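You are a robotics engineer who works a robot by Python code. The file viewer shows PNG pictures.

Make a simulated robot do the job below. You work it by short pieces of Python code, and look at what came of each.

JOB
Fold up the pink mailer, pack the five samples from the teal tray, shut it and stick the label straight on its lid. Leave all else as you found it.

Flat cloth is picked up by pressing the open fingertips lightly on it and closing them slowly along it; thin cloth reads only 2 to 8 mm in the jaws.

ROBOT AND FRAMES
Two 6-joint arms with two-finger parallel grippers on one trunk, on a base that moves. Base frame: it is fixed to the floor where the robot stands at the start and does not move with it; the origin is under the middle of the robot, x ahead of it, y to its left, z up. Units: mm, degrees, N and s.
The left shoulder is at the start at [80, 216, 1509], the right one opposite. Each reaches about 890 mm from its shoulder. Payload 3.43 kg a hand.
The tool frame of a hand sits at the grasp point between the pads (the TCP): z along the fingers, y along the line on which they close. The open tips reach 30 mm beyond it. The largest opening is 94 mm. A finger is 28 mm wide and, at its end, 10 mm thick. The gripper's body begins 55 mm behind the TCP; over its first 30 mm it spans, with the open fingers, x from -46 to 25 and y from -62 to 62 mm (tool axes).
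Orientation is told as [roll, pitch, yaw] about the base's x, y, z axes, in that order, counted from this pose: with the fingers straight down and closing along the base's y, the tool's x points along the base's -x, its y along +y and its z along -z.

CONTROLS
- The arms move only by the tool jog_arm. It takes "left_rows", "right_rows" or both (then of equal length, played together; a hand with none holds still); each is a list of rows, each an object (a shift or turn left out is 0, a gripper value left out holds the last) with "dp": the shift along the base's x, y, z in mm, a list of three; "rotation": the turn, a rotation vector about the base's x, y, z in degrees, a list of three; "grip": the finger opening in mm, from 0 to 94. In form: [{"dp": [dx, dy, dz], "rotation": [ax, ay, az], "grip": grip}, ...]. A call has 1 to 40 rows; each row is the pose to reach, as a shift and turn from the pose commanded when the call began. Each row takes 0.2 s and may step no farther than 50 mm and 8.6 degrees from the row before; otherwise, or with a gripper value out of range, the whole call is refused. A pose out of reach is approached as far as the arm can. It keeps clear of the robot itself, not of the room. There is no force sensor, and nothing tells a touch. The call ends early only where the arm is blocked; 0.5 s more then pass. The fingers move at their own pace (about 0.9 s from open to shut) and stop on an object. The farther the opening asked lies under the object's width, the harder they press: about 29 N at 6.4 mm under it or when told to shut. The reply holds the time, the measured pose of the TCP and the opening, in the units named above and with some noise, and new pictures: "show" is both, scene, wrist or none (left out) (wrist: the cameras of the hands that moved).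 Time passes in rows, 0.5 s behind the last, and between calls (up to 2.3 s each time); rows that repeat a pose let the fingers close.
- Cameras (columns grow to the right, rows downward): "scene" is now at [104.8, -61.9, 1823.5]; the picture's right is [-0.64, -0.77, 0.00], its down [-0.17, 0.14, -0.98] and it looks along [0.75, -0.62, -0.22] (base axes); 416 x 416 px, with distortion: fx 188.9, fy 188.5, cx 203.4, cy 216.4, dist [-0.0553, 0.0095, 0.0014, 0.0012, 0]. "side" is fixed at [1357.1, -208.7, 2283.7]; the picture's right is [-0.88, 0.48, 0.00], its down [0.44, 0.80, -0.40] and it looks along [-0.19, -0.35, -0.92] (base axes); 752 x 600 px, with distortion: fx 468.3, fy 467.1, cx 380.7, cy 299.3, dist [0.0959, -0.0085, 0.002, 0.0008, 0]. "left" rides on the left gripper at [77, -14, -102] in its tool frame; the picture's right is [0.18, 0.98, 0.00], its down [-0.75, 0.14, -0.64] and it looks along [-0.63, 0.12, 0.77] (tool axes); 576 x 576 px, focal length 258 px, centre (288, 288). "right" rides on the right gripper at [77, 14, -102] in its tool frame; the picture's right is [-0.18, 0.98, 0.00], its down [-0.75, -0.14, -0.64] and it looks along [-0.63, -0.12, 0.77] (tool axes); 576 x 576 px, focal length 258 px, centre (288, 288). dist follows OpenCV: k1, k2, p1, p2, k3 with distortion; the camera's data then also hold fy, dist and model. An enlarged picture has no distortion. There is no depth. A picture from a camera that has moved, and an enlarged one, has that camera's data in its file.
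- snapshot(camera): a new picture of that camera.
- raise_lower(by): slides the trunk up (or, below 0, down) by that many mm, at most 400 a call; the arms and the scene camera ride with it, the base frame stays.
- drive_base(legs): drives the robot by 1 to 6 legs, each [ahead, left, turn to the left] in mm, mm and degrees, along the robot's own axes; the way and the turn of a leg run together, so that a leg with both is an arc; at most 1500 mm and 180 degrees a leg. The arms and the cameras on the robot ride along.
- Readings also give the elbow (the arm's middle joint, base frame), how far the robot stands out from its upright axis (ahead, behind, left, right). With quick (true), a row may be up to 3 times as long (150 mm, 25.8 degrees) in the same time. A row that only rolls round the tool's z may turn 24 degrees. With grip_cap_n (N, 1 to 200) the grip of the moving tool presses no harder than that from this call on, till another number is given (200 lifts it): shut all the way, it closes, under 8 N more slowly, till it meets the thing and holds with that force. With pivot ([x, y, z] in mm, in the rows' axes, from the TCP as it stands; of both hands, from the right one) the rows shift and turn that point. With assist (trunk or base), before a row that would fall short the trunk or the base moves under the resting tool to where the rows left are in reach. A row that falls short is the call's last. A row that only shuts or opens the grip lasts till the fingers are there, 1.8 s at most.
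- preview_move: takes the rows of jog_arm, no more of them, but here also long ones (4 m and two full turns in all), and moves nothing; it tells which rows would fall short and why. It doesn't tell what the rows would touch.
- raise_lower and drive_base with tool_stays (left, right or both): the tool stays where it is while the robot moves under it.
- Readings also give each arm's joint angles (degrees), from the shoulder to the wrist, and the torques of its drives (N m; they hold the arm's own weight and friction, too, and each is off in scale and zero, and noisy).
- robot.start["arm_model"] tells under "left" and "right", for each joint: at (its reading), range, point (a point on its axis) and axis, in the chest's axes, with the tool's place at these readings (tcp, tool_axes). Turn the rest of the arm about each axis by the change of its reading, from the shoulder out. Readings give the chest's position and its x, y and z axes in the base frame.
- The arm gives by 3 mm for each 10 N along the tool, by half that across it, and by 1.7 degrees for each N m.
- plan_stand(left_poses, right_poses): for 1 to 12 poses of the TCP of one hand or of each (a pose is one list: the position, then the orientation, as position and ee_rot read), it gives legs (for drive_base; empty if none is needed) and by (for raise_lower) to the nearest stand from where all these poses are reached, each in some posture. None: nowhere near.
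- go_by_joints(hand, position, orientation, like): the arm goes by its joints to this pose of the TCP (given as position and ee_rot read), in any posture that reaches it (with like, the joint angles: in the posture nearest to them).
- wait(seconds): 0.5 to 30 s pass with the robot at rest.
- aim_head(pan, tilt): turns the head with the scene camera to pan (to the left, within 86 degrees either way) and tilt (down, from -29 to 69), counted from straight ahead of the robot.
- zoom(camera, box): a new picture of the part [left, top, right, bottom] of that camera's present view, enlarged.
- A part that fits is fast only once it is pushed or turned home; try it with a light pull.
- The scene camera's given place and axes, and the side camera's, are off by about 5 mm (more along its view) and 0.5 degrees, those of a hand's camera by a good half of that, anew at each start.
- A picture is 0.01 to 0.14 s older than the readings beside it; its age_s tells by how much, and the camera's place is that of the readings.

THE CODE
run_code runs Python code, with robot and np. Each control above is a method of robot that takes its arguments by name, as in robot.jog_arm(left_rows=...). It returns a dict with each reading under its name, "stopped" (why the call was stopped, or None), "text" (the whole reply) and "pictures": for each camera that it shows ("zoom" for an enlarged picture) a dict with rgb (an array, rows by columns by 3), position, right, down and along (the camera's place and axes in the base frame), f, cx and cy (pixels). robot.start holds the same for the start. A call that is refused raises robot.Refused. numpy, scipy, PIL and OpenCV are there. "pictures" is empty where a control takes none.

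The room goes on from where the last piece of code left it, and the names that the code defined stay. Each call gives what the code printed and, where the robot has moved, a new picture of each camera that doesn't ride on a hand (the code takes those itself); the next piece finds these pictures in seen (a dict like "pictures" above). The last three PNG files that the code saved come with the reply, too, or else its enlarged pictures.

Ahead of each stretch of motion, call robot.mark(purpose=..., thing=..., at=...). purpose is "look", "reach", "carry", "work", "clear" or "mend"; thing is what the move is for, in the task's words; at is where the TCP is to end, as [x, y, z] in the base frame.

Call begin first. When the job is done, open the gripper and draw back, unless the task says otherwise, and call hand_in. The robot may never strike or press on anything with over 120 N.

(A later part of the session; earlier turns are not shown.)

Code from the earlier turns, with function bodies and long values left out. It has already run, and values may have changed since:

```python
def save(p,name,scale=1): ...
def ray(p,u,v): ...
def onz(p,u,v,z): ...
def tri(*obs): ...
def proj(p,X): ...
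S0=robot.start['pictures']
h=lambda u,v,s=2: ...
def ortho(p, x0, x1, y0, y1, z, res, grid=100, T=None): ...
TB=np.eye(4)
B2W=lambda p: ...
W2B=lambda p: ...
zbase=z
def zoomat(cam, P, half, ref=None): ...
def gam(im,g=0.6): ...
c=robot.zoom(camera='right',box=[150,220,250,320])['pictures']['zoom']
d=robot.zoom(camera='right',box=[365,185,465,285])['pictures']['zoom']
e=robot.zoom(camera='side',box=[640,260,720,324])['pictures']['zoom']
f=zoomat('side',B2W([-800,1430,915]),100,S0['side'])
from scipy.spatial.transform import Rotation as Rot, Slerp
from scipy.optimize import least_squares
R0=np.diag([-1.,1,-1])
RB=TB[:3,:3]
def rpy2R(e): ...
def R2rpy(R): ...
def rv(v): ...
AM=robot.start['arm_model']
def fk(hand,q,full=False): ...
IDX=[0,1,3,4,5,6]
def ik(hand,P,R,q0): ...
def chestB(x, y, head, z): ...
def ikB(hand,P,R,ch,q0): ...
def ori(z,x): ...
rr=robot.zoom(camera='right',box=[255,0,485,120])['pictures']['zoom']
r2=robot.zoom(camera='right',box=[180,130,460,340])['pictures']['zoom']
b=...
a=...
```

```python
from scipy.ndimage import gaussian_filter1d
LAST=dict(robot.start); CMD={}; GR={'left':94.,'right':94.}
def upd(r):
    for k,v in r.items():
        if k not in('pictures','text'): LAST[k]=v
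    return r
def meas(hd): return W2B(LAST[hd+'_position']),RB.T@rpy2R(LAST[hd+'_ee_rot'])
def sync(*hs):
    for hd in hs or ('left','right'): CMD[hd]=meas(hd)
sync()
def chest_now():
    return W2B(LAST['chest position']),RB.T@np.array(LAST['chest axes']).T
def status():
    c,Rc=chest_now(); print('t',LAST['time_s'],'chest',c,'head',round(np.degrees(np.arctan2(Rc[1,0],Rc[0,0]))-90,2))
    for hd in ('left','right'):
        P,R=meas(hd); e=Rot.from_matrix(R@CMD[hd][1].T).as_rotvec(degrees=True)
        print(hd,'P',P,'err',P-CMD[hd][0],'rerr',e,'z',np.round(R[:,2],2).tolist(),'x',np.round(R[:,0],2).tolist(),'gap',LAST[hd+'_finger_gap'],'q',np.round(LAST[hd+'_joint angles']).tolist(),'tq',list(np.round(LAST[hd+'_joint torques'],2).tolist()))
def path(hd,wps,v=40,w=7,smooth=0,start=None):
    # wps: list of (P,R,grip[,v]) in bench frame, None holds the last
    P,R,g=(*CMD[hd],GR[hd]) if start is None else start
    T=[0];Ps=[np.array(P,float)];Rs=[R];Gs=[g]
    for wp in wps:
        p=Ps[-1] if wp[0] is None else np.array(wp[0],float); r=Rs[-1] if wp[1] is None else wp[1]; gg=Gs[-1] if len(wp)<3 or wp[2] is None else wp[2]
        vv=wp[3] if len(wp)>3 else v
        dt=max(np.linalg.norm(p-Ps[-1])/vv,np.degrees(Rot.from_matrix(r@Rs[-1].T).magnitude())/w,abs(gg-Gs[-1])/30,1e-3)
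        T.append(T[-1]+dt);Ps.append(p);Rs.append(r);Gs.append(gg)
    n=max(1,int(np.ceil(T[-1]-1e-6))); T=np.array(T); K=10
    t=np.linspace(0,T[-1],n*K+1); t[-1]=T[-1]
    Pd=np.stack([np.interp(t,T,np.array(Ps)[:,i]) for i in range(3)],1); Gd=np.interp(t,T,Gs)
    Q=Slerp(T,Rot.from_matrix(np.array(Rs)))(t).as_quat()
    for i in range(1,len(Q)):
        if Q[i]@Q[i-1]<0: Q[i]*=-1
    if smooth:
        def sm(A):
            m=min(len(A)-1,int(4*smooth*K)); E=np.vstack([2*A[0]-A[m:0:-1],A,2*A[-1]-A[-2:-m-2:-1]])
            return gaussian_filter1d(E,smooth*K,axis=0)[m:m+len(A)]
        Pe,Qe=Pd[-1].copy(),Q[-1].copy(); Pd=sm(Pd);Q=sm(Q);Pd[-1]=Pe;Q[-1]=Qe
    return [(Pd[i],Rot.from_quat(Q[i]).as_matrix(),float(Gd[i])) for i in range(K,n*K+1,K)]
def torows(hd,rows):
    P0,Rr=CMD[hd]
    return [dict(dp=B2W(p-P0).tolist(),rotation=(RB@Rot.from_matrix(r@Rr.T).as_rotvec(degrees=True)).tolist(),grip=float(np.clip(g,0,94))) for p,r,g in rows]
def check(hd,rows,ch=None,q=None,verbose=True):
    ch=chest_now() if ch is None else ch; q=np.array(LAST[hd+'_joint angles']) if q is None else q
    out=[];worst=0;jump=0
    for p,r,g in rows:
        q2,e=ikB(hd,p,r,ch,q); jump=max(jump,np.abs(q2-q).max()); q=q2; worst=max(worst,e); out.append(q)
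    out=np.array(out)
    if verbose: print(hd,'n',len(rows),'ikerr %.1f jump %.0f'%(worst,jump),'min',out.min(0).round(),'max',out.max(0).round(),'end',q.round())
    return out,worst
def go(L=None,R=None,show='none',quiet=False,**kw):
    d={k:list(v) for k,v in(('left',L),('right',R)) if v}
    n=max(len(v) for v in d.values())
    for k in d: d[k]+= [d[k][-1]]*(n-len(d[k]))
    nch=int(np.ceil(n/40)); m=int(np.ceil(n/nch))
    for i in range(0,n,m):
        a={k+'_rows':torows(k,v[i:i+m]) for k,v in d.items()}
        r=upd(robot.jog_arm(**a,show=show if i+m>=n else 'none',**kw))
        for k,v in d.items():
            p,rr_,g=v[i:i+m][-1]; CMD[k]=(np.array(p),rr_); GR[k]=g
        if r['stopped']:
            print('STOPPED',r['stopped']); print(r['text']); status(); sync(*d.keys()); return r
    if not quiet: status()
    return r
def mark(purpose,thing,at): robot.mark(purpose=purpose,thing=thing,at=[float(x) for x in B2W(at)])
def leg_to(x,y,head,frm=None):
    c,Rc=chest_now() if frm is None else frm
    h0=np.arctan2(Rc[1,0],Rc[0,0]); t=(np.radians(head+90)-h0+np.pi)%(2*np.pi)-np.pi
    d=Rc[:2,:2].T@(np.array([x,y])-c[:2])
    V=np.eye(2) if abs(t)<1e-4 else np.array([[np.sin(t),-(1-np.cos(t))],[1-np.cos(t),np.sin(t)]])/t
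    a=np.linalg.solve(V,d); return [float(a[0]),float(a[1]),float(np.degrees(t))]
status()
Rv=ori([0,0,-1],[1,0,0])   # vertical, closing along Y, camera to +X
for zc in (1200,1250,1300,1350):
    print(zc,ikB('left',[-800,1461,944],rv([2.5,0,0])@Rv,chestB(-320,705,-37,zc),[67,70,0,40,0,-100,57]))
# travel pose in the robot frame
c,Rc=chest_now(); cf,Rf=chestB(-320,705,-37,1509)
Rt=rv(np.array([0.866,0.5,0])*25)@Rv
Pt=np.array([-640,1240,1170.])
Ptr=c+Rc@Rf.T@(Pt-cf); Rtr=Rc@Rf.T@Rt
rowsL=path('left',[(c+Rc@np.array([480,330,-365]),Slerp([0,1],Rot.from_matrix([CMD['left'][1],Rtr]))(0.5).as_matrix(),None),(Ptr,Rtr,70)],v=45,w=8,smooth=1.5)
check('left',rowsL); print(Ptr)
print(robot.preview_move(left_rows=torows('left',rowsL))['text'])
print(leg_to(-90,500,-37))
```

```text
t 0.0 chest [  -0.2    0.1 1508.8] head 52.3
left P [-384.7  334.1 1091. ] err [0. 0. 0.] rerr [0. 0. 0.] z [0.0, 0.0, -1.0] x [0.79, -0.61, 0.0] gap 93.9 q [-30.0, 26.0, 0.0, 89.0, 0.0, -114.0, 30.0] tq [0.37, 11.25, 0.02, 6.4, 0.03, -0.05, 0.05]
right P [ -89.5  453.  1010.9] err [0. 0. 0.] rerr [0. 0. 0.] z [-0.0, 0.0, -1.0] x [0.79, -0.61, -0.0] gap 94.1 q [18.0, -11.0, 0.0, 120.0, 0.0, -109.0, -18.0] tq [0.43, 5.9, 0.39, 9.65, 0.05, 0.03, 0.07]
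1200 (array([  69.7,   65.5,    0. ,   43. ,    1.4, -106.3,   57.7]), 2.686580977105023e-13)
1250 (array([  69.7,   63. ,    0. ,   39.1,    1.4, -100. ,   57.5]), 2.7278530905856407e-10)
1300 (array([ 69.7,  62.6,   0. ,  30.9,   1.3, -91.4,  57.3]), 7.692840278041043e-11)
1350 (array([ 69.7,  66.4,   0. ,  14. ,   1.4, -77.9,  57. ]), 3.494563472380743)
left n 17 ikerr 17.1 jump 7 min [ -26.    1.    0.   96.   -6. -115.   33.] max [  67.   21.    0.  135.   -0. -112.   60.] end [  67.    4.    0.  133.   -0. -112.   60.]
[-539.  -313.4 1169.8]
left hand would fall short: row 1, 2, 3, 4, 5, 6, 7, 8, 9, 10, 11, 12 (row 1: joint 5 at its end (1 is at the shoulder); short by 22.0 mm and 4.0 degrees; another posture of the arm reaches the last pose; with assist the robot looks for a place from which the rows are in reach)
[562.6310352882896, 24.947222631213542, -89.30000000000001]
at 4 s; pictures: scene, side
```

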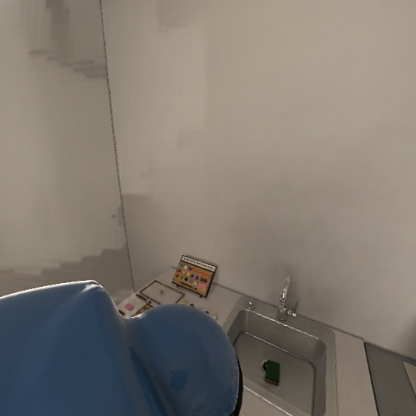

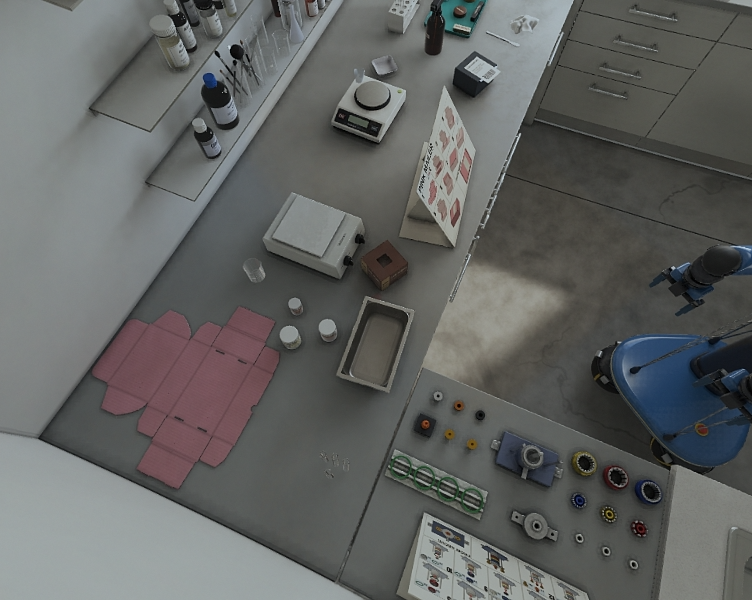

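```python
def fkB(hd,q,ch=None):
    c,Rc=chest_now() if ch is None else ch; p,r=fk(hd,q); return c+Rc@p,Rc@r
def jpath(hd,P,R,g=None,v=40,w=7,qseed=None,n=24,via=None,ch=None):
    q0=np.array(LAST[hd+'_joint angles'],float); ch=chest_now() if ch is None else ch
    q0,_=ikB(hd,*CMD[hd],ch,q0)
    q1,e=ikB(hd,P,R,ch,q0 if qseed is None else qseed)
    if e>1: print('ik err',e,q1)
    g=GR[hd] if g is None else g
    wps=[]
    for s in np.linspace(0,1,n+1)[1:]:
        q=q0+(q1-q0)*s
        if via is not None: q=q+np.array(via)*4*s*(1-s)
        wps.append((*fkB(hd,q,ch),GR[hd]+(g-GR[hd])*s))
    wps[-1]=(P,R,g)
    return path(hd,wps,v,w)
Rt=rv(np.array([0.866,0.5,0])*30)@Rv; Rtr=Rc@Rf.T@Rt
rowsL=jpath('left',Ptr,Rtr,70,v=46,w=8)
check('left',rowsL); print(np.array([r[0] for r in rowsL]))
pv=robot.preview_move(left_rows=torows('left',rowsL))['text']; print(pv)
if 'short' not in pv:
    mark('reach','pink mailer',Pt)
    go(L=rowsL)
    r=upd(robot.aim_head(pan=-10,tilt=35))
    r=upd(robot.drive_base(legs=[leg_to(-90,500,-37)])); sync(); print(r['stopped']); status()
    S3=r['pictures']['scene']; save(S3,'a.png',2.5)
```

```text
left n 17 ikerr 0.0 jump 6 min [ -24.    1.    0.   92.   -0. -114.   31.] max [  67.   24.    0.  135.   -0. -105.   60.] end [  67.    1.    0.  135.   -0. -105.   60.]
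[[-424.2  311.3 1092.8]
 [-461.3  284.9 1094.8]
 [-495.9  255.2 1097.2]
 [-526.9  221.9 1100. ]
 [-554.6  185.8 1103.1]
 [-578.6  147.2 1106.5]
 [-598.1  106.1 1110.3]
 [-613.5   63.4 1114.4]
 [-624.2   19.3 1119. ]
 [-630.1  -25.6 1123.9]
 [-631.4  -70.9 1129.3]
 [-627.3 -116.  1135.1]
 [-618.6 -160.2 1141.3]
 [-604.8 -202.4 1147.9]
 [-587.  -242.5 1154.8]
 [-564.6 -279.4 1162.1]
 [-539.  -313.4 1169.8]]
every row is in reach
t 8.3 chest [  -0.6    0.1 1508.8] head 52.29
left P [-539.3 -312.8 1168.9] err [-0.3  0.6 -0.9] rerr [ 0.1 -0.1 -0.2] z [-0.43, -0.24, -0.87] x [-0.04, 0.97, -0.25] gap 70.0 q [67.0, 1.0, 0.0, 135.0, 0.0, -106.0, 60.0] tq [0.02, 5.87, -0.34, 6.03, -0.08, 0.5, 0.11]
right P [ -89.8  453.1 1010.6] err [-0.3  0.1 -0.3] rerr [-0.1 -0.1 -0. ] z [0.0, 0.0, -1.0] x [0.79, -0.61, 0.0] gap 94.1 q [18.0, -11.0, 0.0, 120.0, 0.0, -109.0, -18.0] tq [0.26, 5.93, 0.63, 9.7, 0.03, 0.06, 0.06]
None
t 15.5 chest [ -95.   509.6 1508.3] head -36.33
left P [-421.  1042.4 1169.7] err [0. 0. 0.] rerr [0. 0. 0.] z [-0.25, 0.43, -0.87] x [0.97, 0.07, -0.25] gap 70.0 q [67.0, 1.0, 0.0, 135.0, -0.0, -106.0, 60.0] tq [0.46, 6.01, -0.14, 6.39, -0.01, 0.55, 0.11]
right P [ 355.9  610.5 1011.1] err [0. 0. 0.] rerr [0. 0. 0.] z [0.0, 0.0, -1.0] x [-0.59, -0.81, -0.0] gap 94.1 q [18.0, -11.0, 0.0, 120.0, 0.0, -110.0, -18.0] tq [0.33, 5.69, 0.48, 9.9, 0.05, 0.01, 0.08]
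at 15 s; pictures: scene, side, a.png
```

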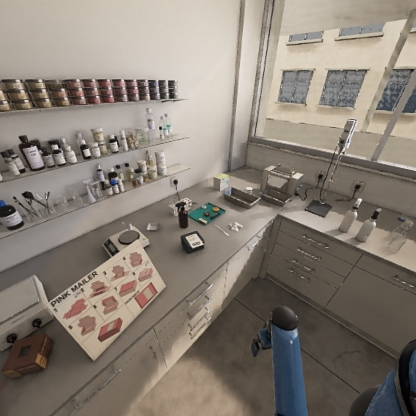

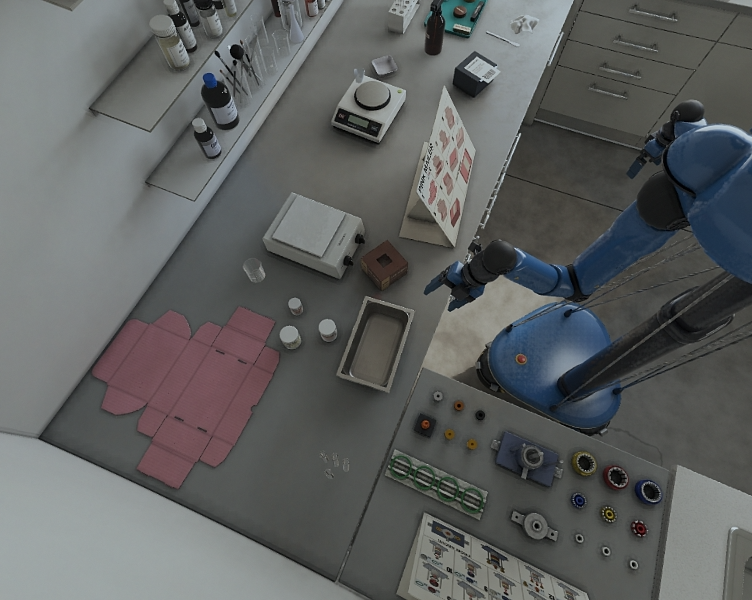

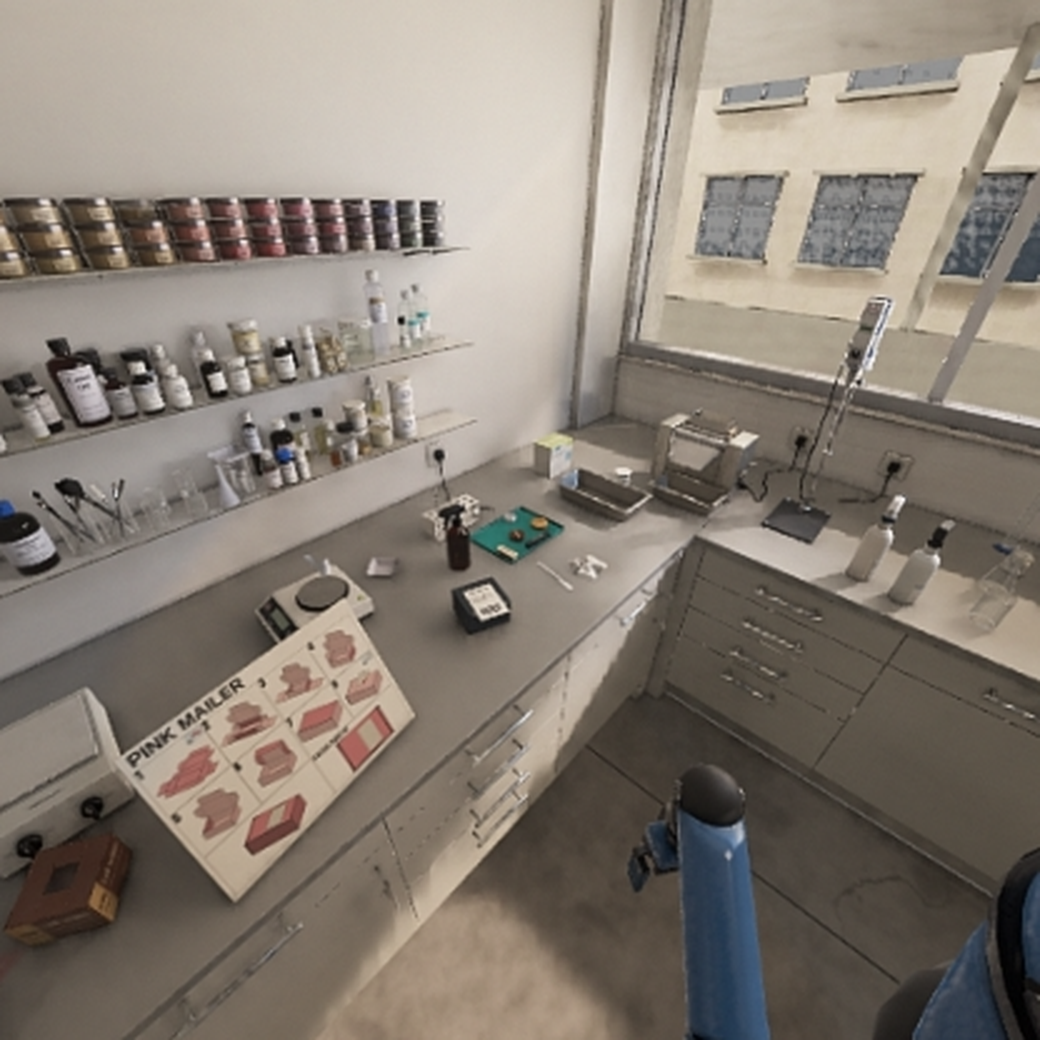

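```python
ZD1=zoomat('scene',B2W([610,1270,960]),200,S3); save(ZD1,'a.png',2)
ZT1=zoomat('scene',B2W([945,1470,930]),220,S3)
ZC1=zoomat('scene',B2W([80,1200,1040]),380,S3)
ZD2=zoomat('side',B2W([610,1270,960]),200,S0['side']); save(gam(ZD2,.8),'b.png',1.5)
mark('look','free worktop for the mailer',CMD['left'][0])
r=upd(robot.aim_head(pan=-50,tilt=25)); S4=r['pictures']['scene']; save(S4,'c.png',2.5)
```

```text
at 17 s; pictures: scene, side, a.png, b.png, c.png
```

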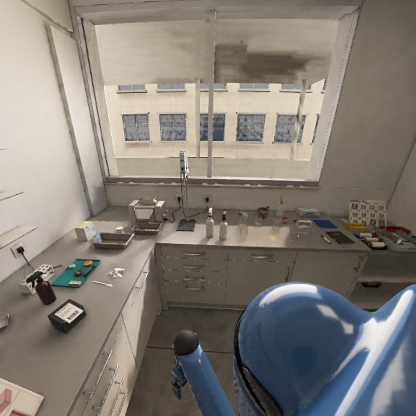

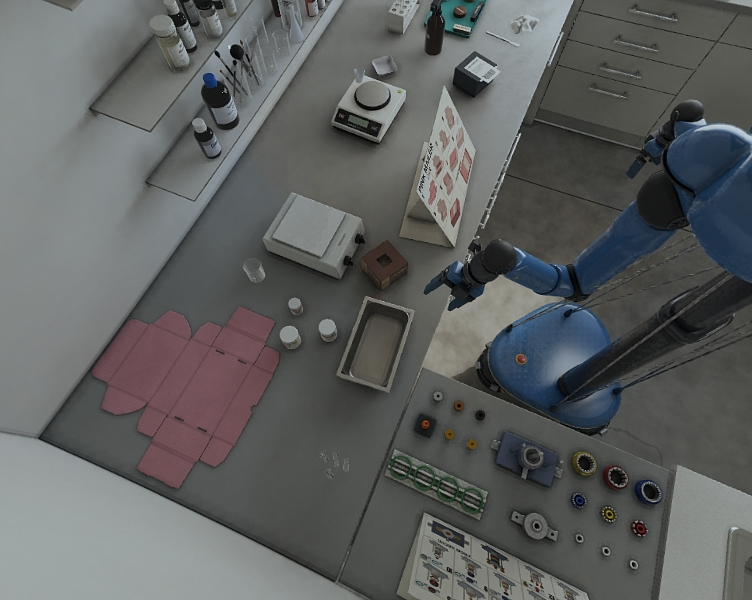

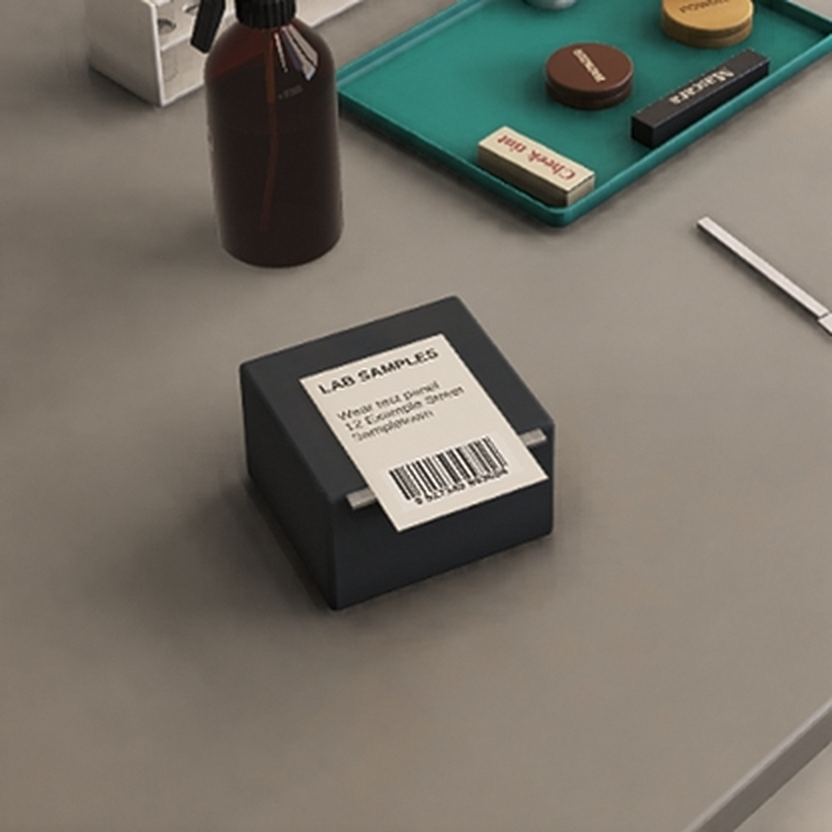

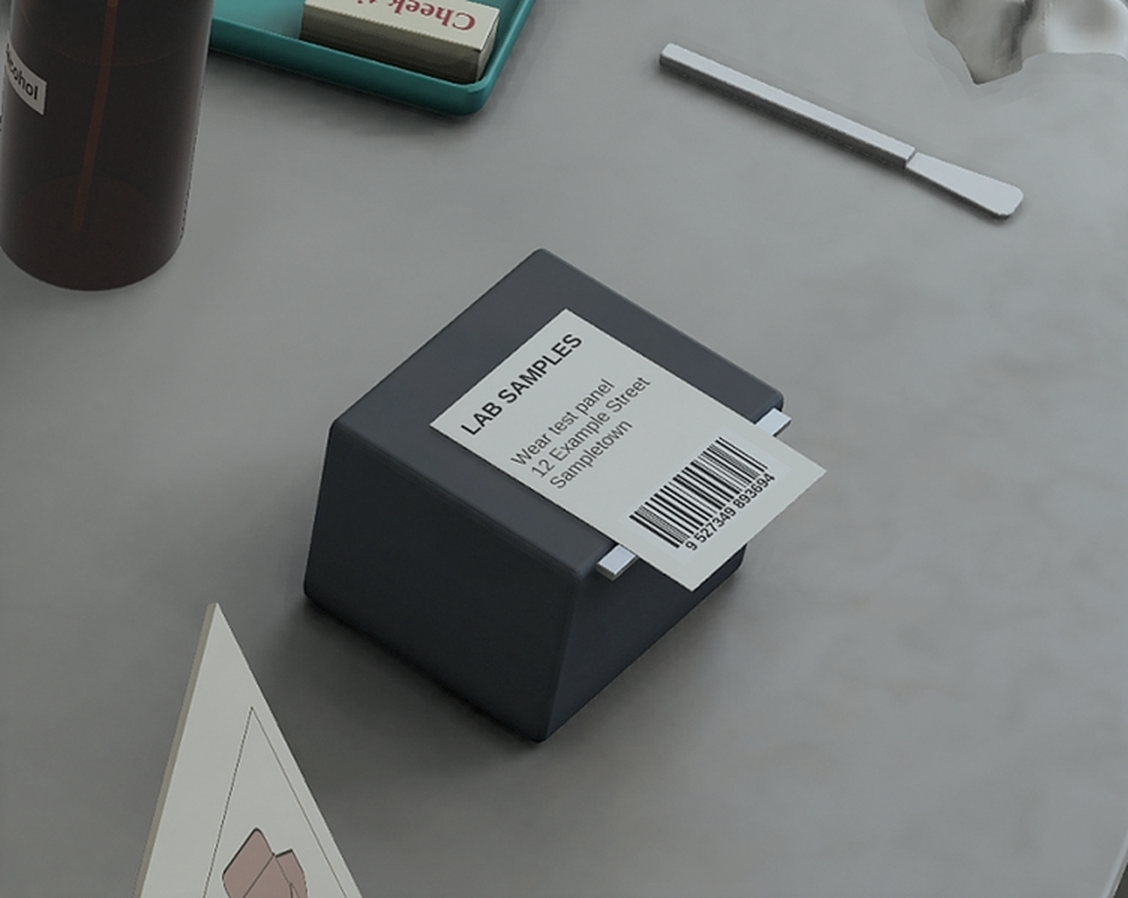

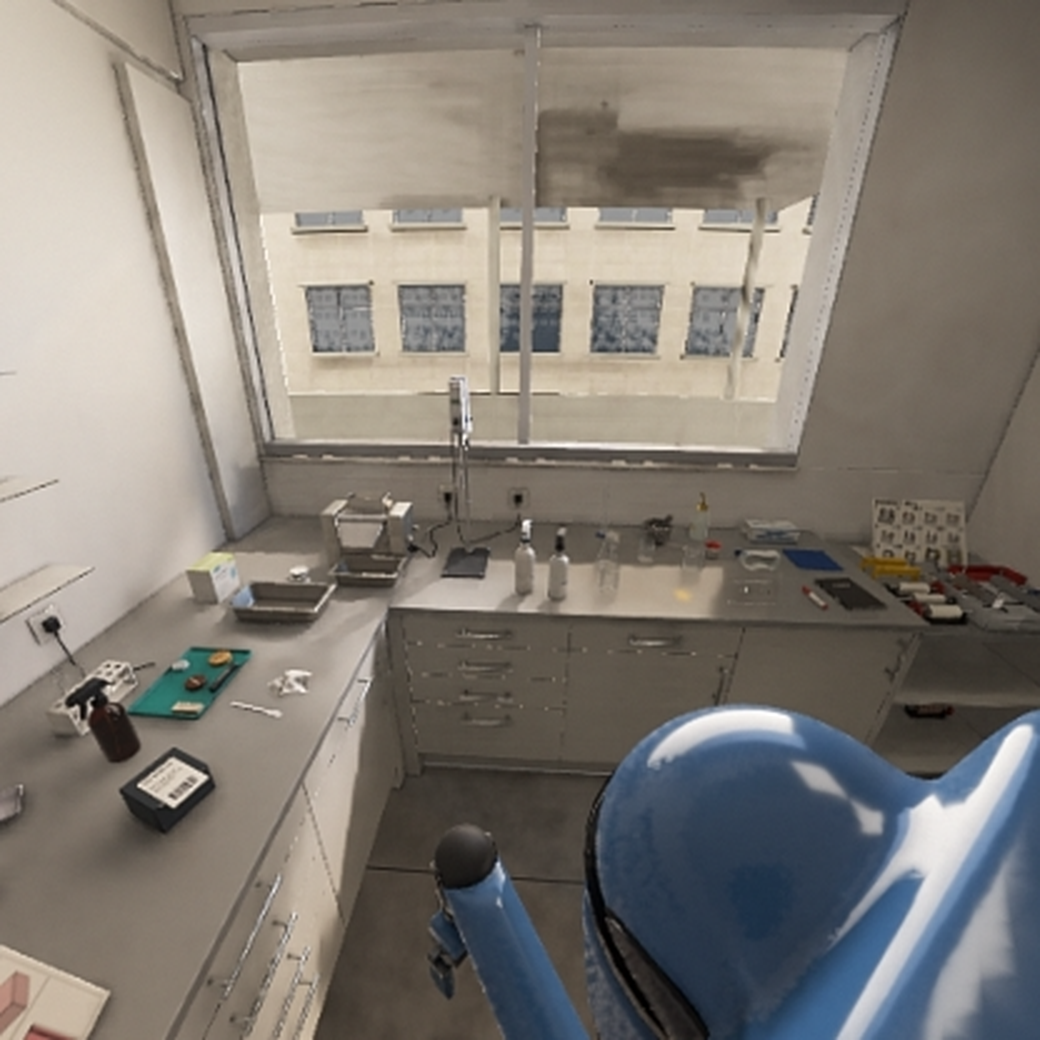

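```python
zw=robot.zoom(camera='scene',box=[190,170,350,290])['pictures']['zoom']; save(zw,'a.png',2.4)
save(ortho(zw,1200,2200,-700,700,913,1.5,100,TB),'b.png')
for n,a,b in [('lab BL',(300,378),(430,422)),('lab BR',(442,334),(567,309)),('lab FL',(397,530),(692,591)),('lab FR',(549,480),(827,470)),('foot FL',(335,609),(540,741)),('foot BL',(246,482),(305,592)),('top BR',(456,297),(541,249)),('top BL',(240,365),(331,426)),('bar L',(348,502),(608,577)),('bar R',(546,437),(790,421)),('foot FR',(553,532),(744,565)),('spat',(703,218),(668,45))]:
    X,e=tri((ZD1,*h(*a)),(ZD2,*h(*b,1.5))); print(n,W2B(X),e)
save(ortho(S3,-300,1500,950,1950,913,1.5,100,TB),'c.png')
```

```text
lab BL [ 568.8 1312.5  989.2] [0.5, 0.5]
lab BR [ 638.9 1286.9  989. ] [0.7, 0.7]
lab FL [ 530.8 1205.4  988. ] [0.3, 0.3]
lab FR [ 603.2 1180.6  986.5] [1.3, 1.3]
foot FL [ 523.6 1243.4  916.1] [0.3, 0.3]
foot BL [ 553.7 1341.5  916.2] [3.1, 3.1]
top BR [ 666.8 1305.4  985.8] [1.0, 1.0]
top BL [ 557.8 1343.9  985.4] [0.5, 0.5]
bar L [ 527.4 1234.   987.5] [0.4, 0.4]
bar R [ 621.3 1199.9  987.2] [0.1, 0.1]
foot FR [ 630.3 1203.7  917.5] [0.6, 0.6]
spat [ 867.8 1312.2  921.2] [1.5, 1.5]
at 17 s; pictures: a.png, b.png, c.png
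```

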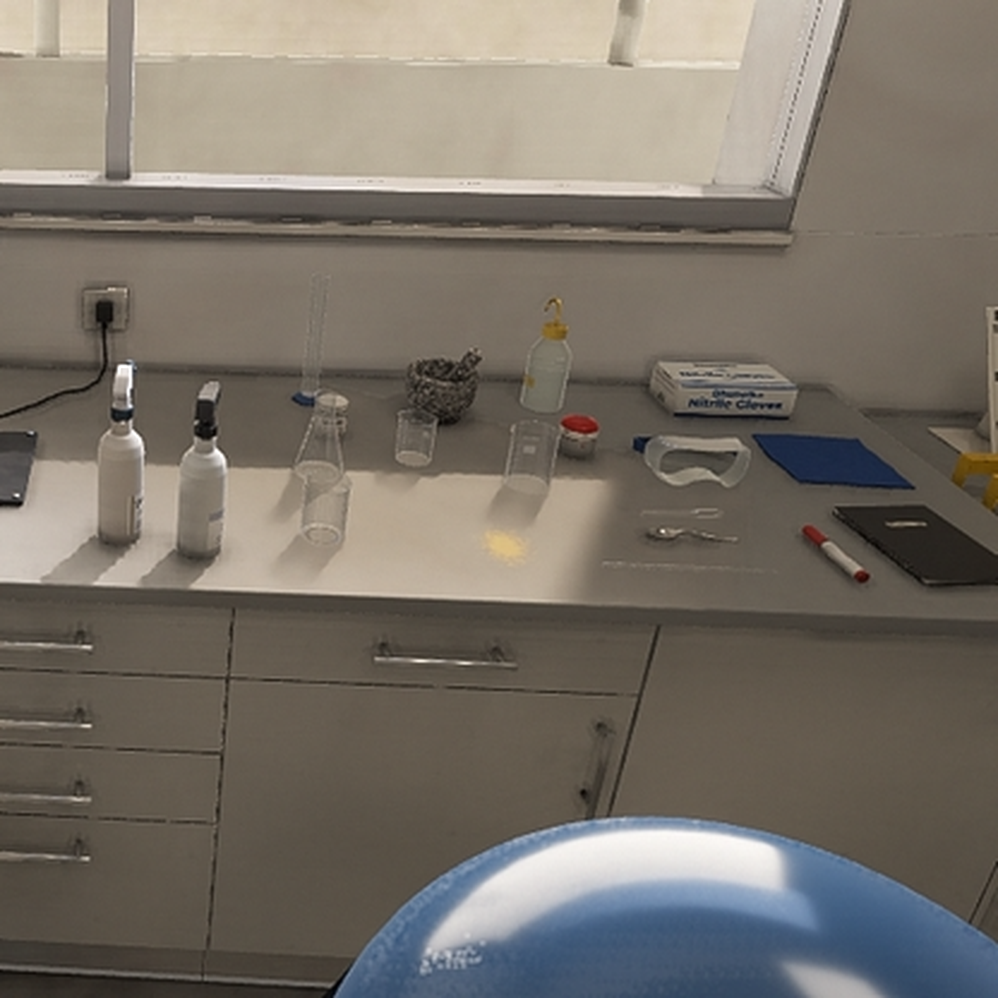

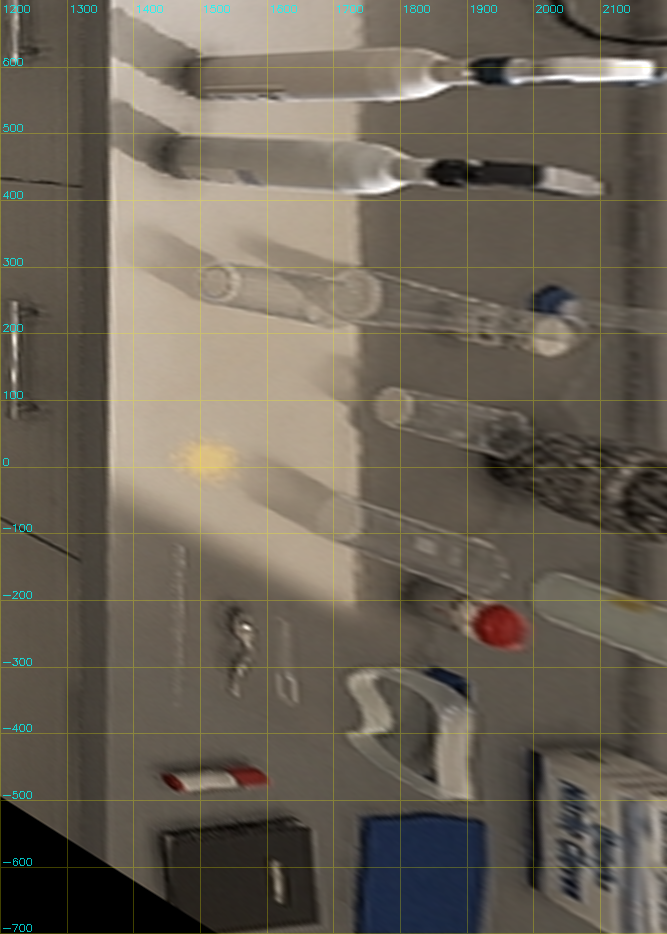

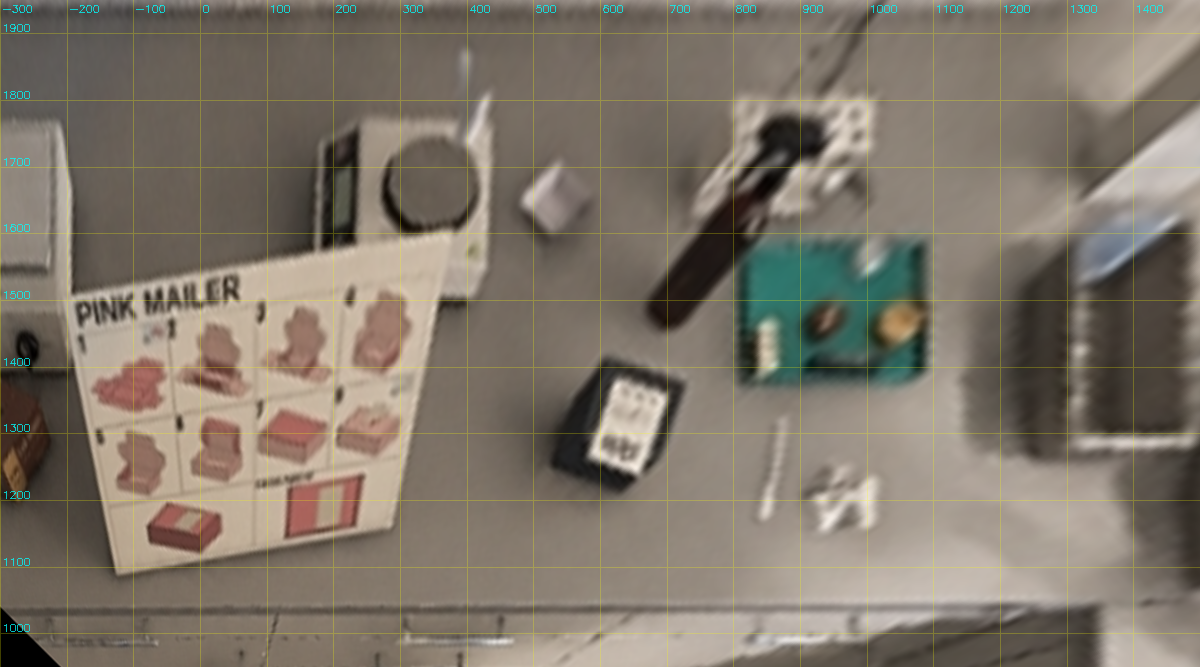

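```python
mark('reach','pink mailer',[-640,1240,1170])
r=upd(robot.aim_head(pan=60,tilt=35))
r=upd(robot.drive_base(legs=[leg_to(-320,705,-37)])); sync(); print(r['stopped']); status()
S5=r['pictures']['scene']; save(S5,'a.png',2.5)
print(r['text'])
```

```text
None
t 21.7 chest [-313.9  700.8 1508.2] head -36.97
left P [-634.1 1235.7 1171.7] err [0. 0. 0.] rerr [0. 0. 0.] z [-0.25, 0.43, -0.87] x [0.97, 0.05, -0.25] gap 70.0 q [67.0, 1.0, 0.0, 135.0, -0.0, -106.0, 60.0] tq [-0.06, 5.4, -0.11, 6.26, -0.07, 0.71, 0.18]
right P [ 136.1  797.2 1009.8] err [0. 0. 0.] rerr [0. 0. 0.] z [-0.0, 0.0, -1.0] x [-0.6, -0.8, -0.0] gap 94.1 q [18.0, -11.0, 0.0, 120.0, 0.0, -110.0, -18.0] tq [0.73, 6.32, 0.55, 9.27, 0.15, 0.01, -0.01]
time_s: 21.7
left_position: [1257.4, -589.9, 1171.7]
left_ee_rot: [-26.5, -14.6, 40.8]
left_finger_gap: 70.0
left_joint angles: [66.8, 0.9, 0.0, 134.6, -0.1, -105.7, 59.9]
left_joint torques: [-0.06, 5.4, -0.11, 6.26, -0.07, 0.71, 0.18]
left_elbow: [934.1, -455.4, 1145.7]
right_position: [379.8, -714.0, 1009.8]
right_ee_rot: [0.1, -0.1, -89.3]
right_finger_gap: 94.1
right_joint angles: [18.1, -10.6, 0.0, 120.1, 0.1, -109.5, -18.1]
right_joint torques: [0.73, 6.32, 0.55, 9.27, 0.15, 0.01, -0.01]
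right_elbow: [474.4, -416.3, 1147.6]
trunk travel left (down, up): [-840.0, 0.0]
robot x, y, heading: [681.1, -362.6, -89.2]
stands out: [395.0, 377.0, 621.0, 380.0]
chest position: [676.9, -362.5, 1508.2]
chest axes: [[0.0128, -0.9999, 0.0001], [0.9999, 0.0128, 0.0021], [-0.0021, 0.0001, 1.0]]
head pan, tilt: [60.0, 35.1]
at 22 s; pictures: scene, side, a.png
```

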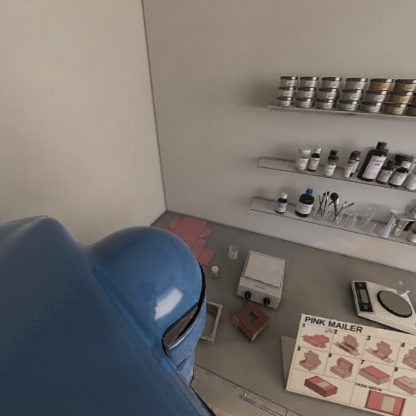

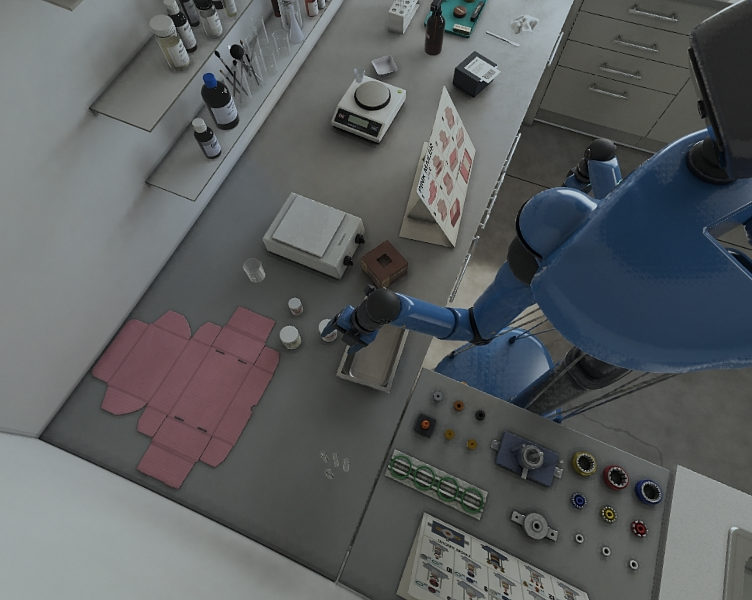

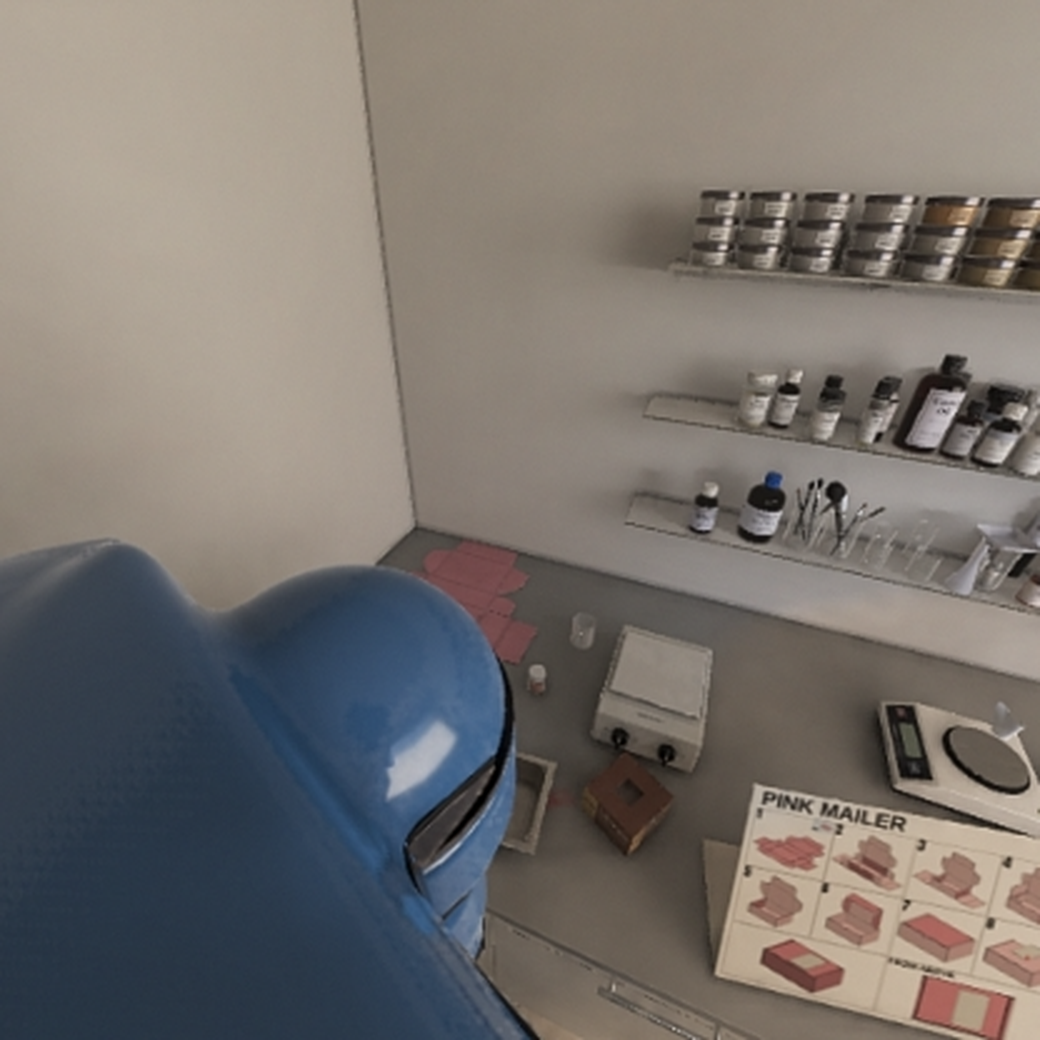

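```python
r=upd(robot.wait(seconds=0.5)); status(); print(r['chest axes'],r['chest position'],r['robot x, y, heading'])
z=robot.zoom(camera='side',box=[420,290,660,480])['pictures']['zoom']; save(gam(z),'a.png',1.5)
s=robot.snapshot(camera='left'); print(s.keys()); save(s['pictures']['left'],'b.png',1.5)
s=robot.snapshot(camera='right'); save(s['pictures']['right'],'c.png',1.5)
```

```text
t 22.2 chest [-315.4  701.4 1507.8] head -36.96
left P [-636.6 1237.9 1169. ] err [-2.4  2.3 -2.7] rerr [-0.1 -0.2  0. ] z [-0.25, 0.43, -0.87] x [0.97, 0.05, -0.25] gap 70.0 q [67.0, 1.0, 0.0, 135.0, 0.0, -106.0, 60.0] tq [-0.09, 5.92, 0.1, 6.33, -0.01, 0.5, 0.09]
right P [ 134.3  799.5 1012.2] err [-1.8  2.3  2.4] rerr [-0.1 -0.  -0. ] z [0.0, 0.0, -1.0] x [-0.6, -0.8, 0.0] gap 94.1 q [18.0, -11.0, 0.0, 120.0, 0.0, -110.0, -18.0] tq [0.41, 6.2, 0.64, 9.61, 0.03, 0.06, 0.06]
[[0.013, -0.9999, -0.0002], [0.9999, 0.013, 0.0], [0.0, -0.0002, 1.0]] [678.5, -362.1, 1507.8] [681.6, -362.7, -89.2]
dict_keys(['stopped', 'text', 'taken', 'pictures'])
at 22 s; pictures: scene, side, a.png, b.png, c.png
```

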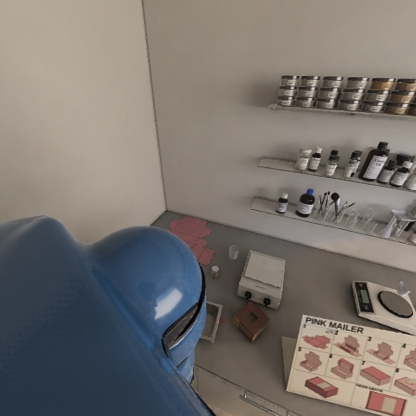

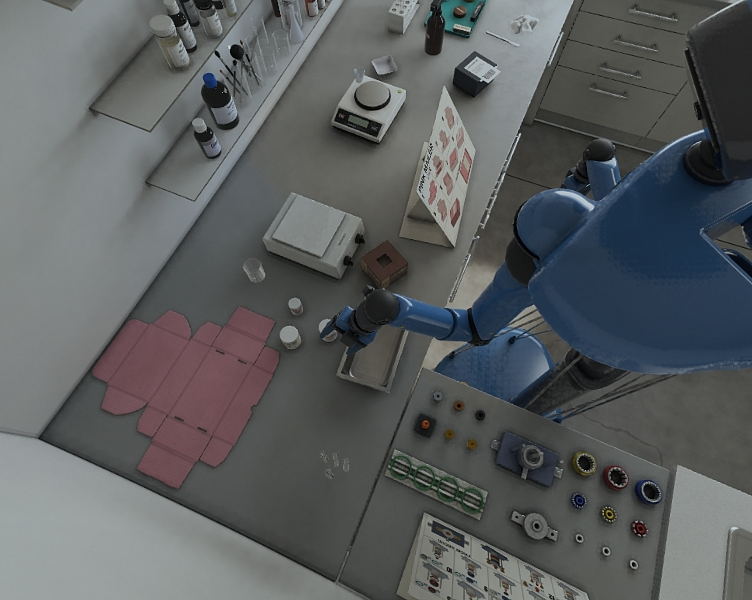

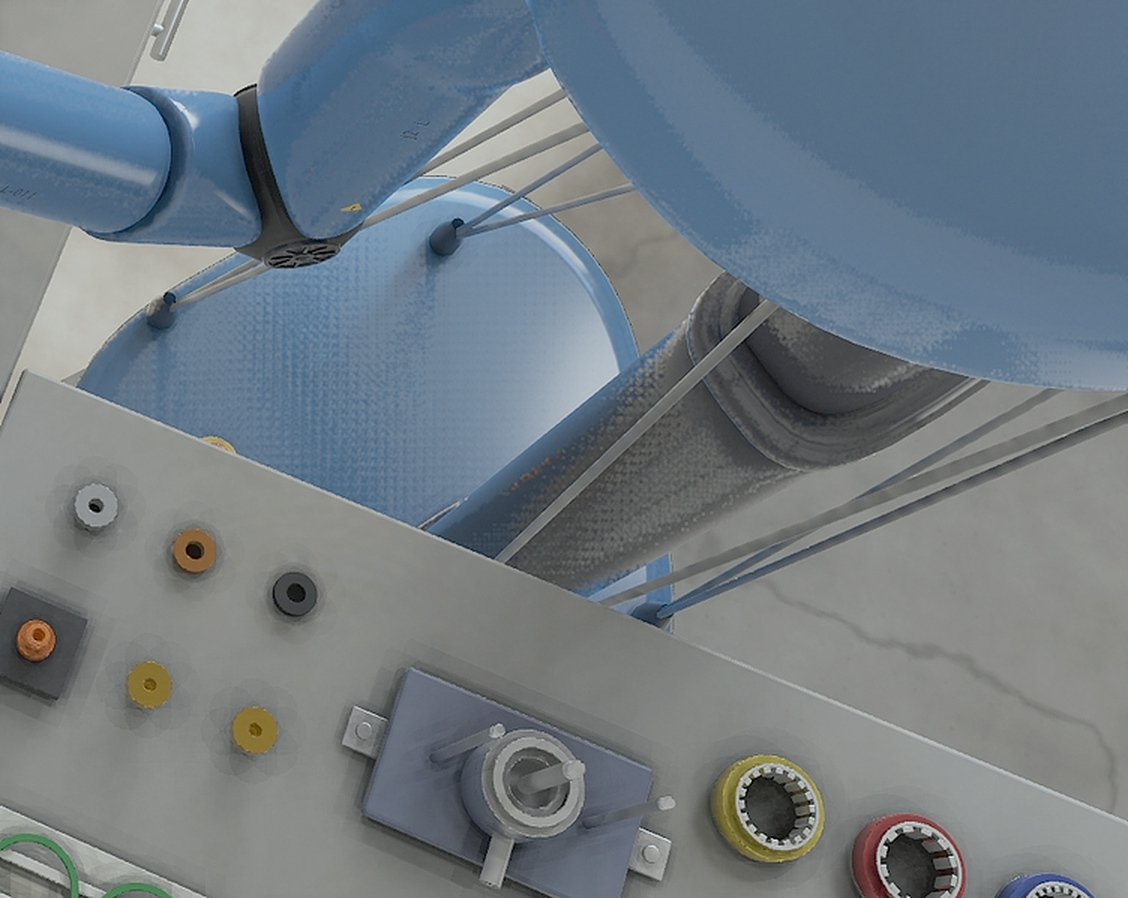

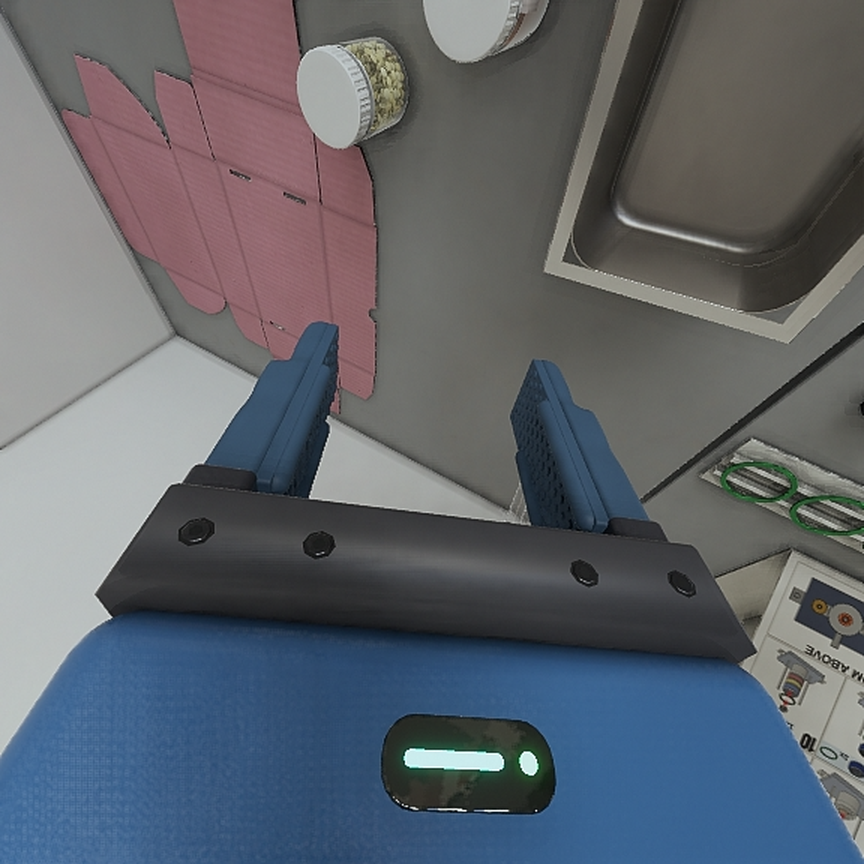

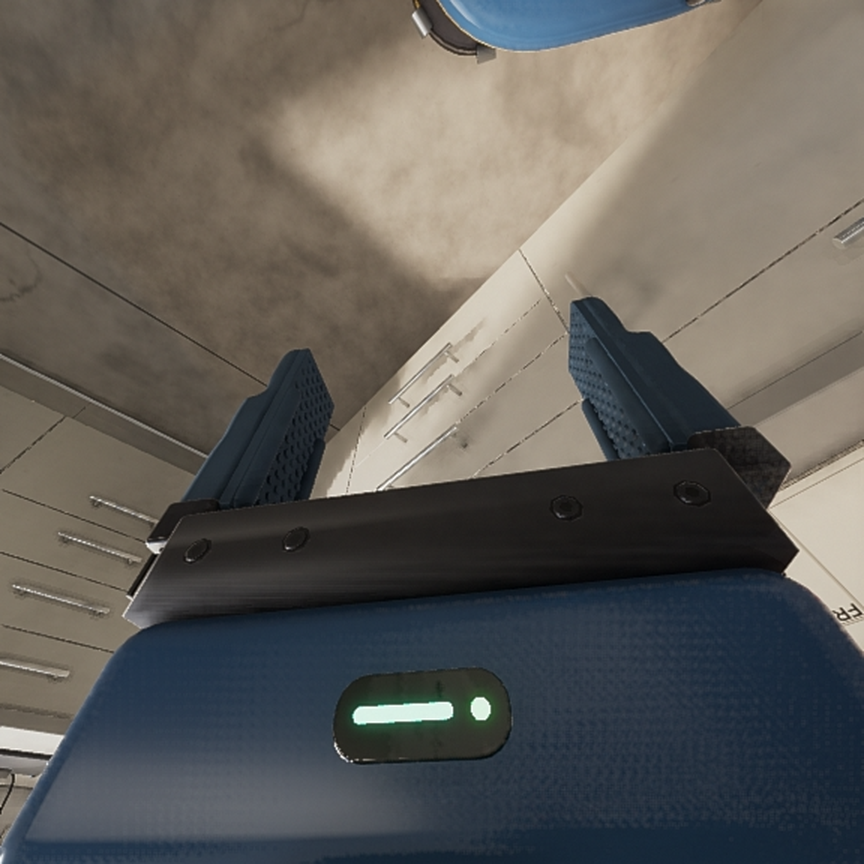

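```python
sync(); c,Rc=chest_now()
sd=seen['side']
for uv in [(533,285),(560,330),(620,362),(700,372),(745,365),(600,388)]:
    print(uv,[ (Rc.T@(W2B(onz(sd,*uv,zz))-c))[:2].round().tolist() for zz in (1400,1300,1200,1100)])
HL1=robot.zoom(camera='left',box=[130,60,290,220])['pictures']['zoom']; save(gam(HL1,.8),'a.png',1.7)
SB1=zoomat('side',B2W([-790,1490,915]),150,S0['side']); save(gam(SB1,.8),'b.png',1.4)
```

```text
(533, 285) [[65.0, 200.0], [88.0, 146.0], [112.0, 91.0], [136.0, 37.0]]
(560, 330) [[-40.0, 215.0], [-29.0, 162.0], [-17.0, 109.0], [-5.0, 56.0]]
(620, 362) [[-145.0, 159.0], [-146.0, 100.0], [-146.0, 41.0], [-146.0, -18.0]]
(700, 372) [[-228.0, 47.0], [-237.0, -24.0], [-247.0, -96.0], [-256.0, -167.0]]
(745, 365) [[-255.0, -31.0], [-268.0, -111.0], [-280.0, -192.0], [-293.0, -272.0]]
(600, 388) [[-166.0, 224.0], [-169.0, 172.0], [-171.0, 121.0], [-174.0, 69.0]]
at 22 s; pictures: a.png, b.png
```

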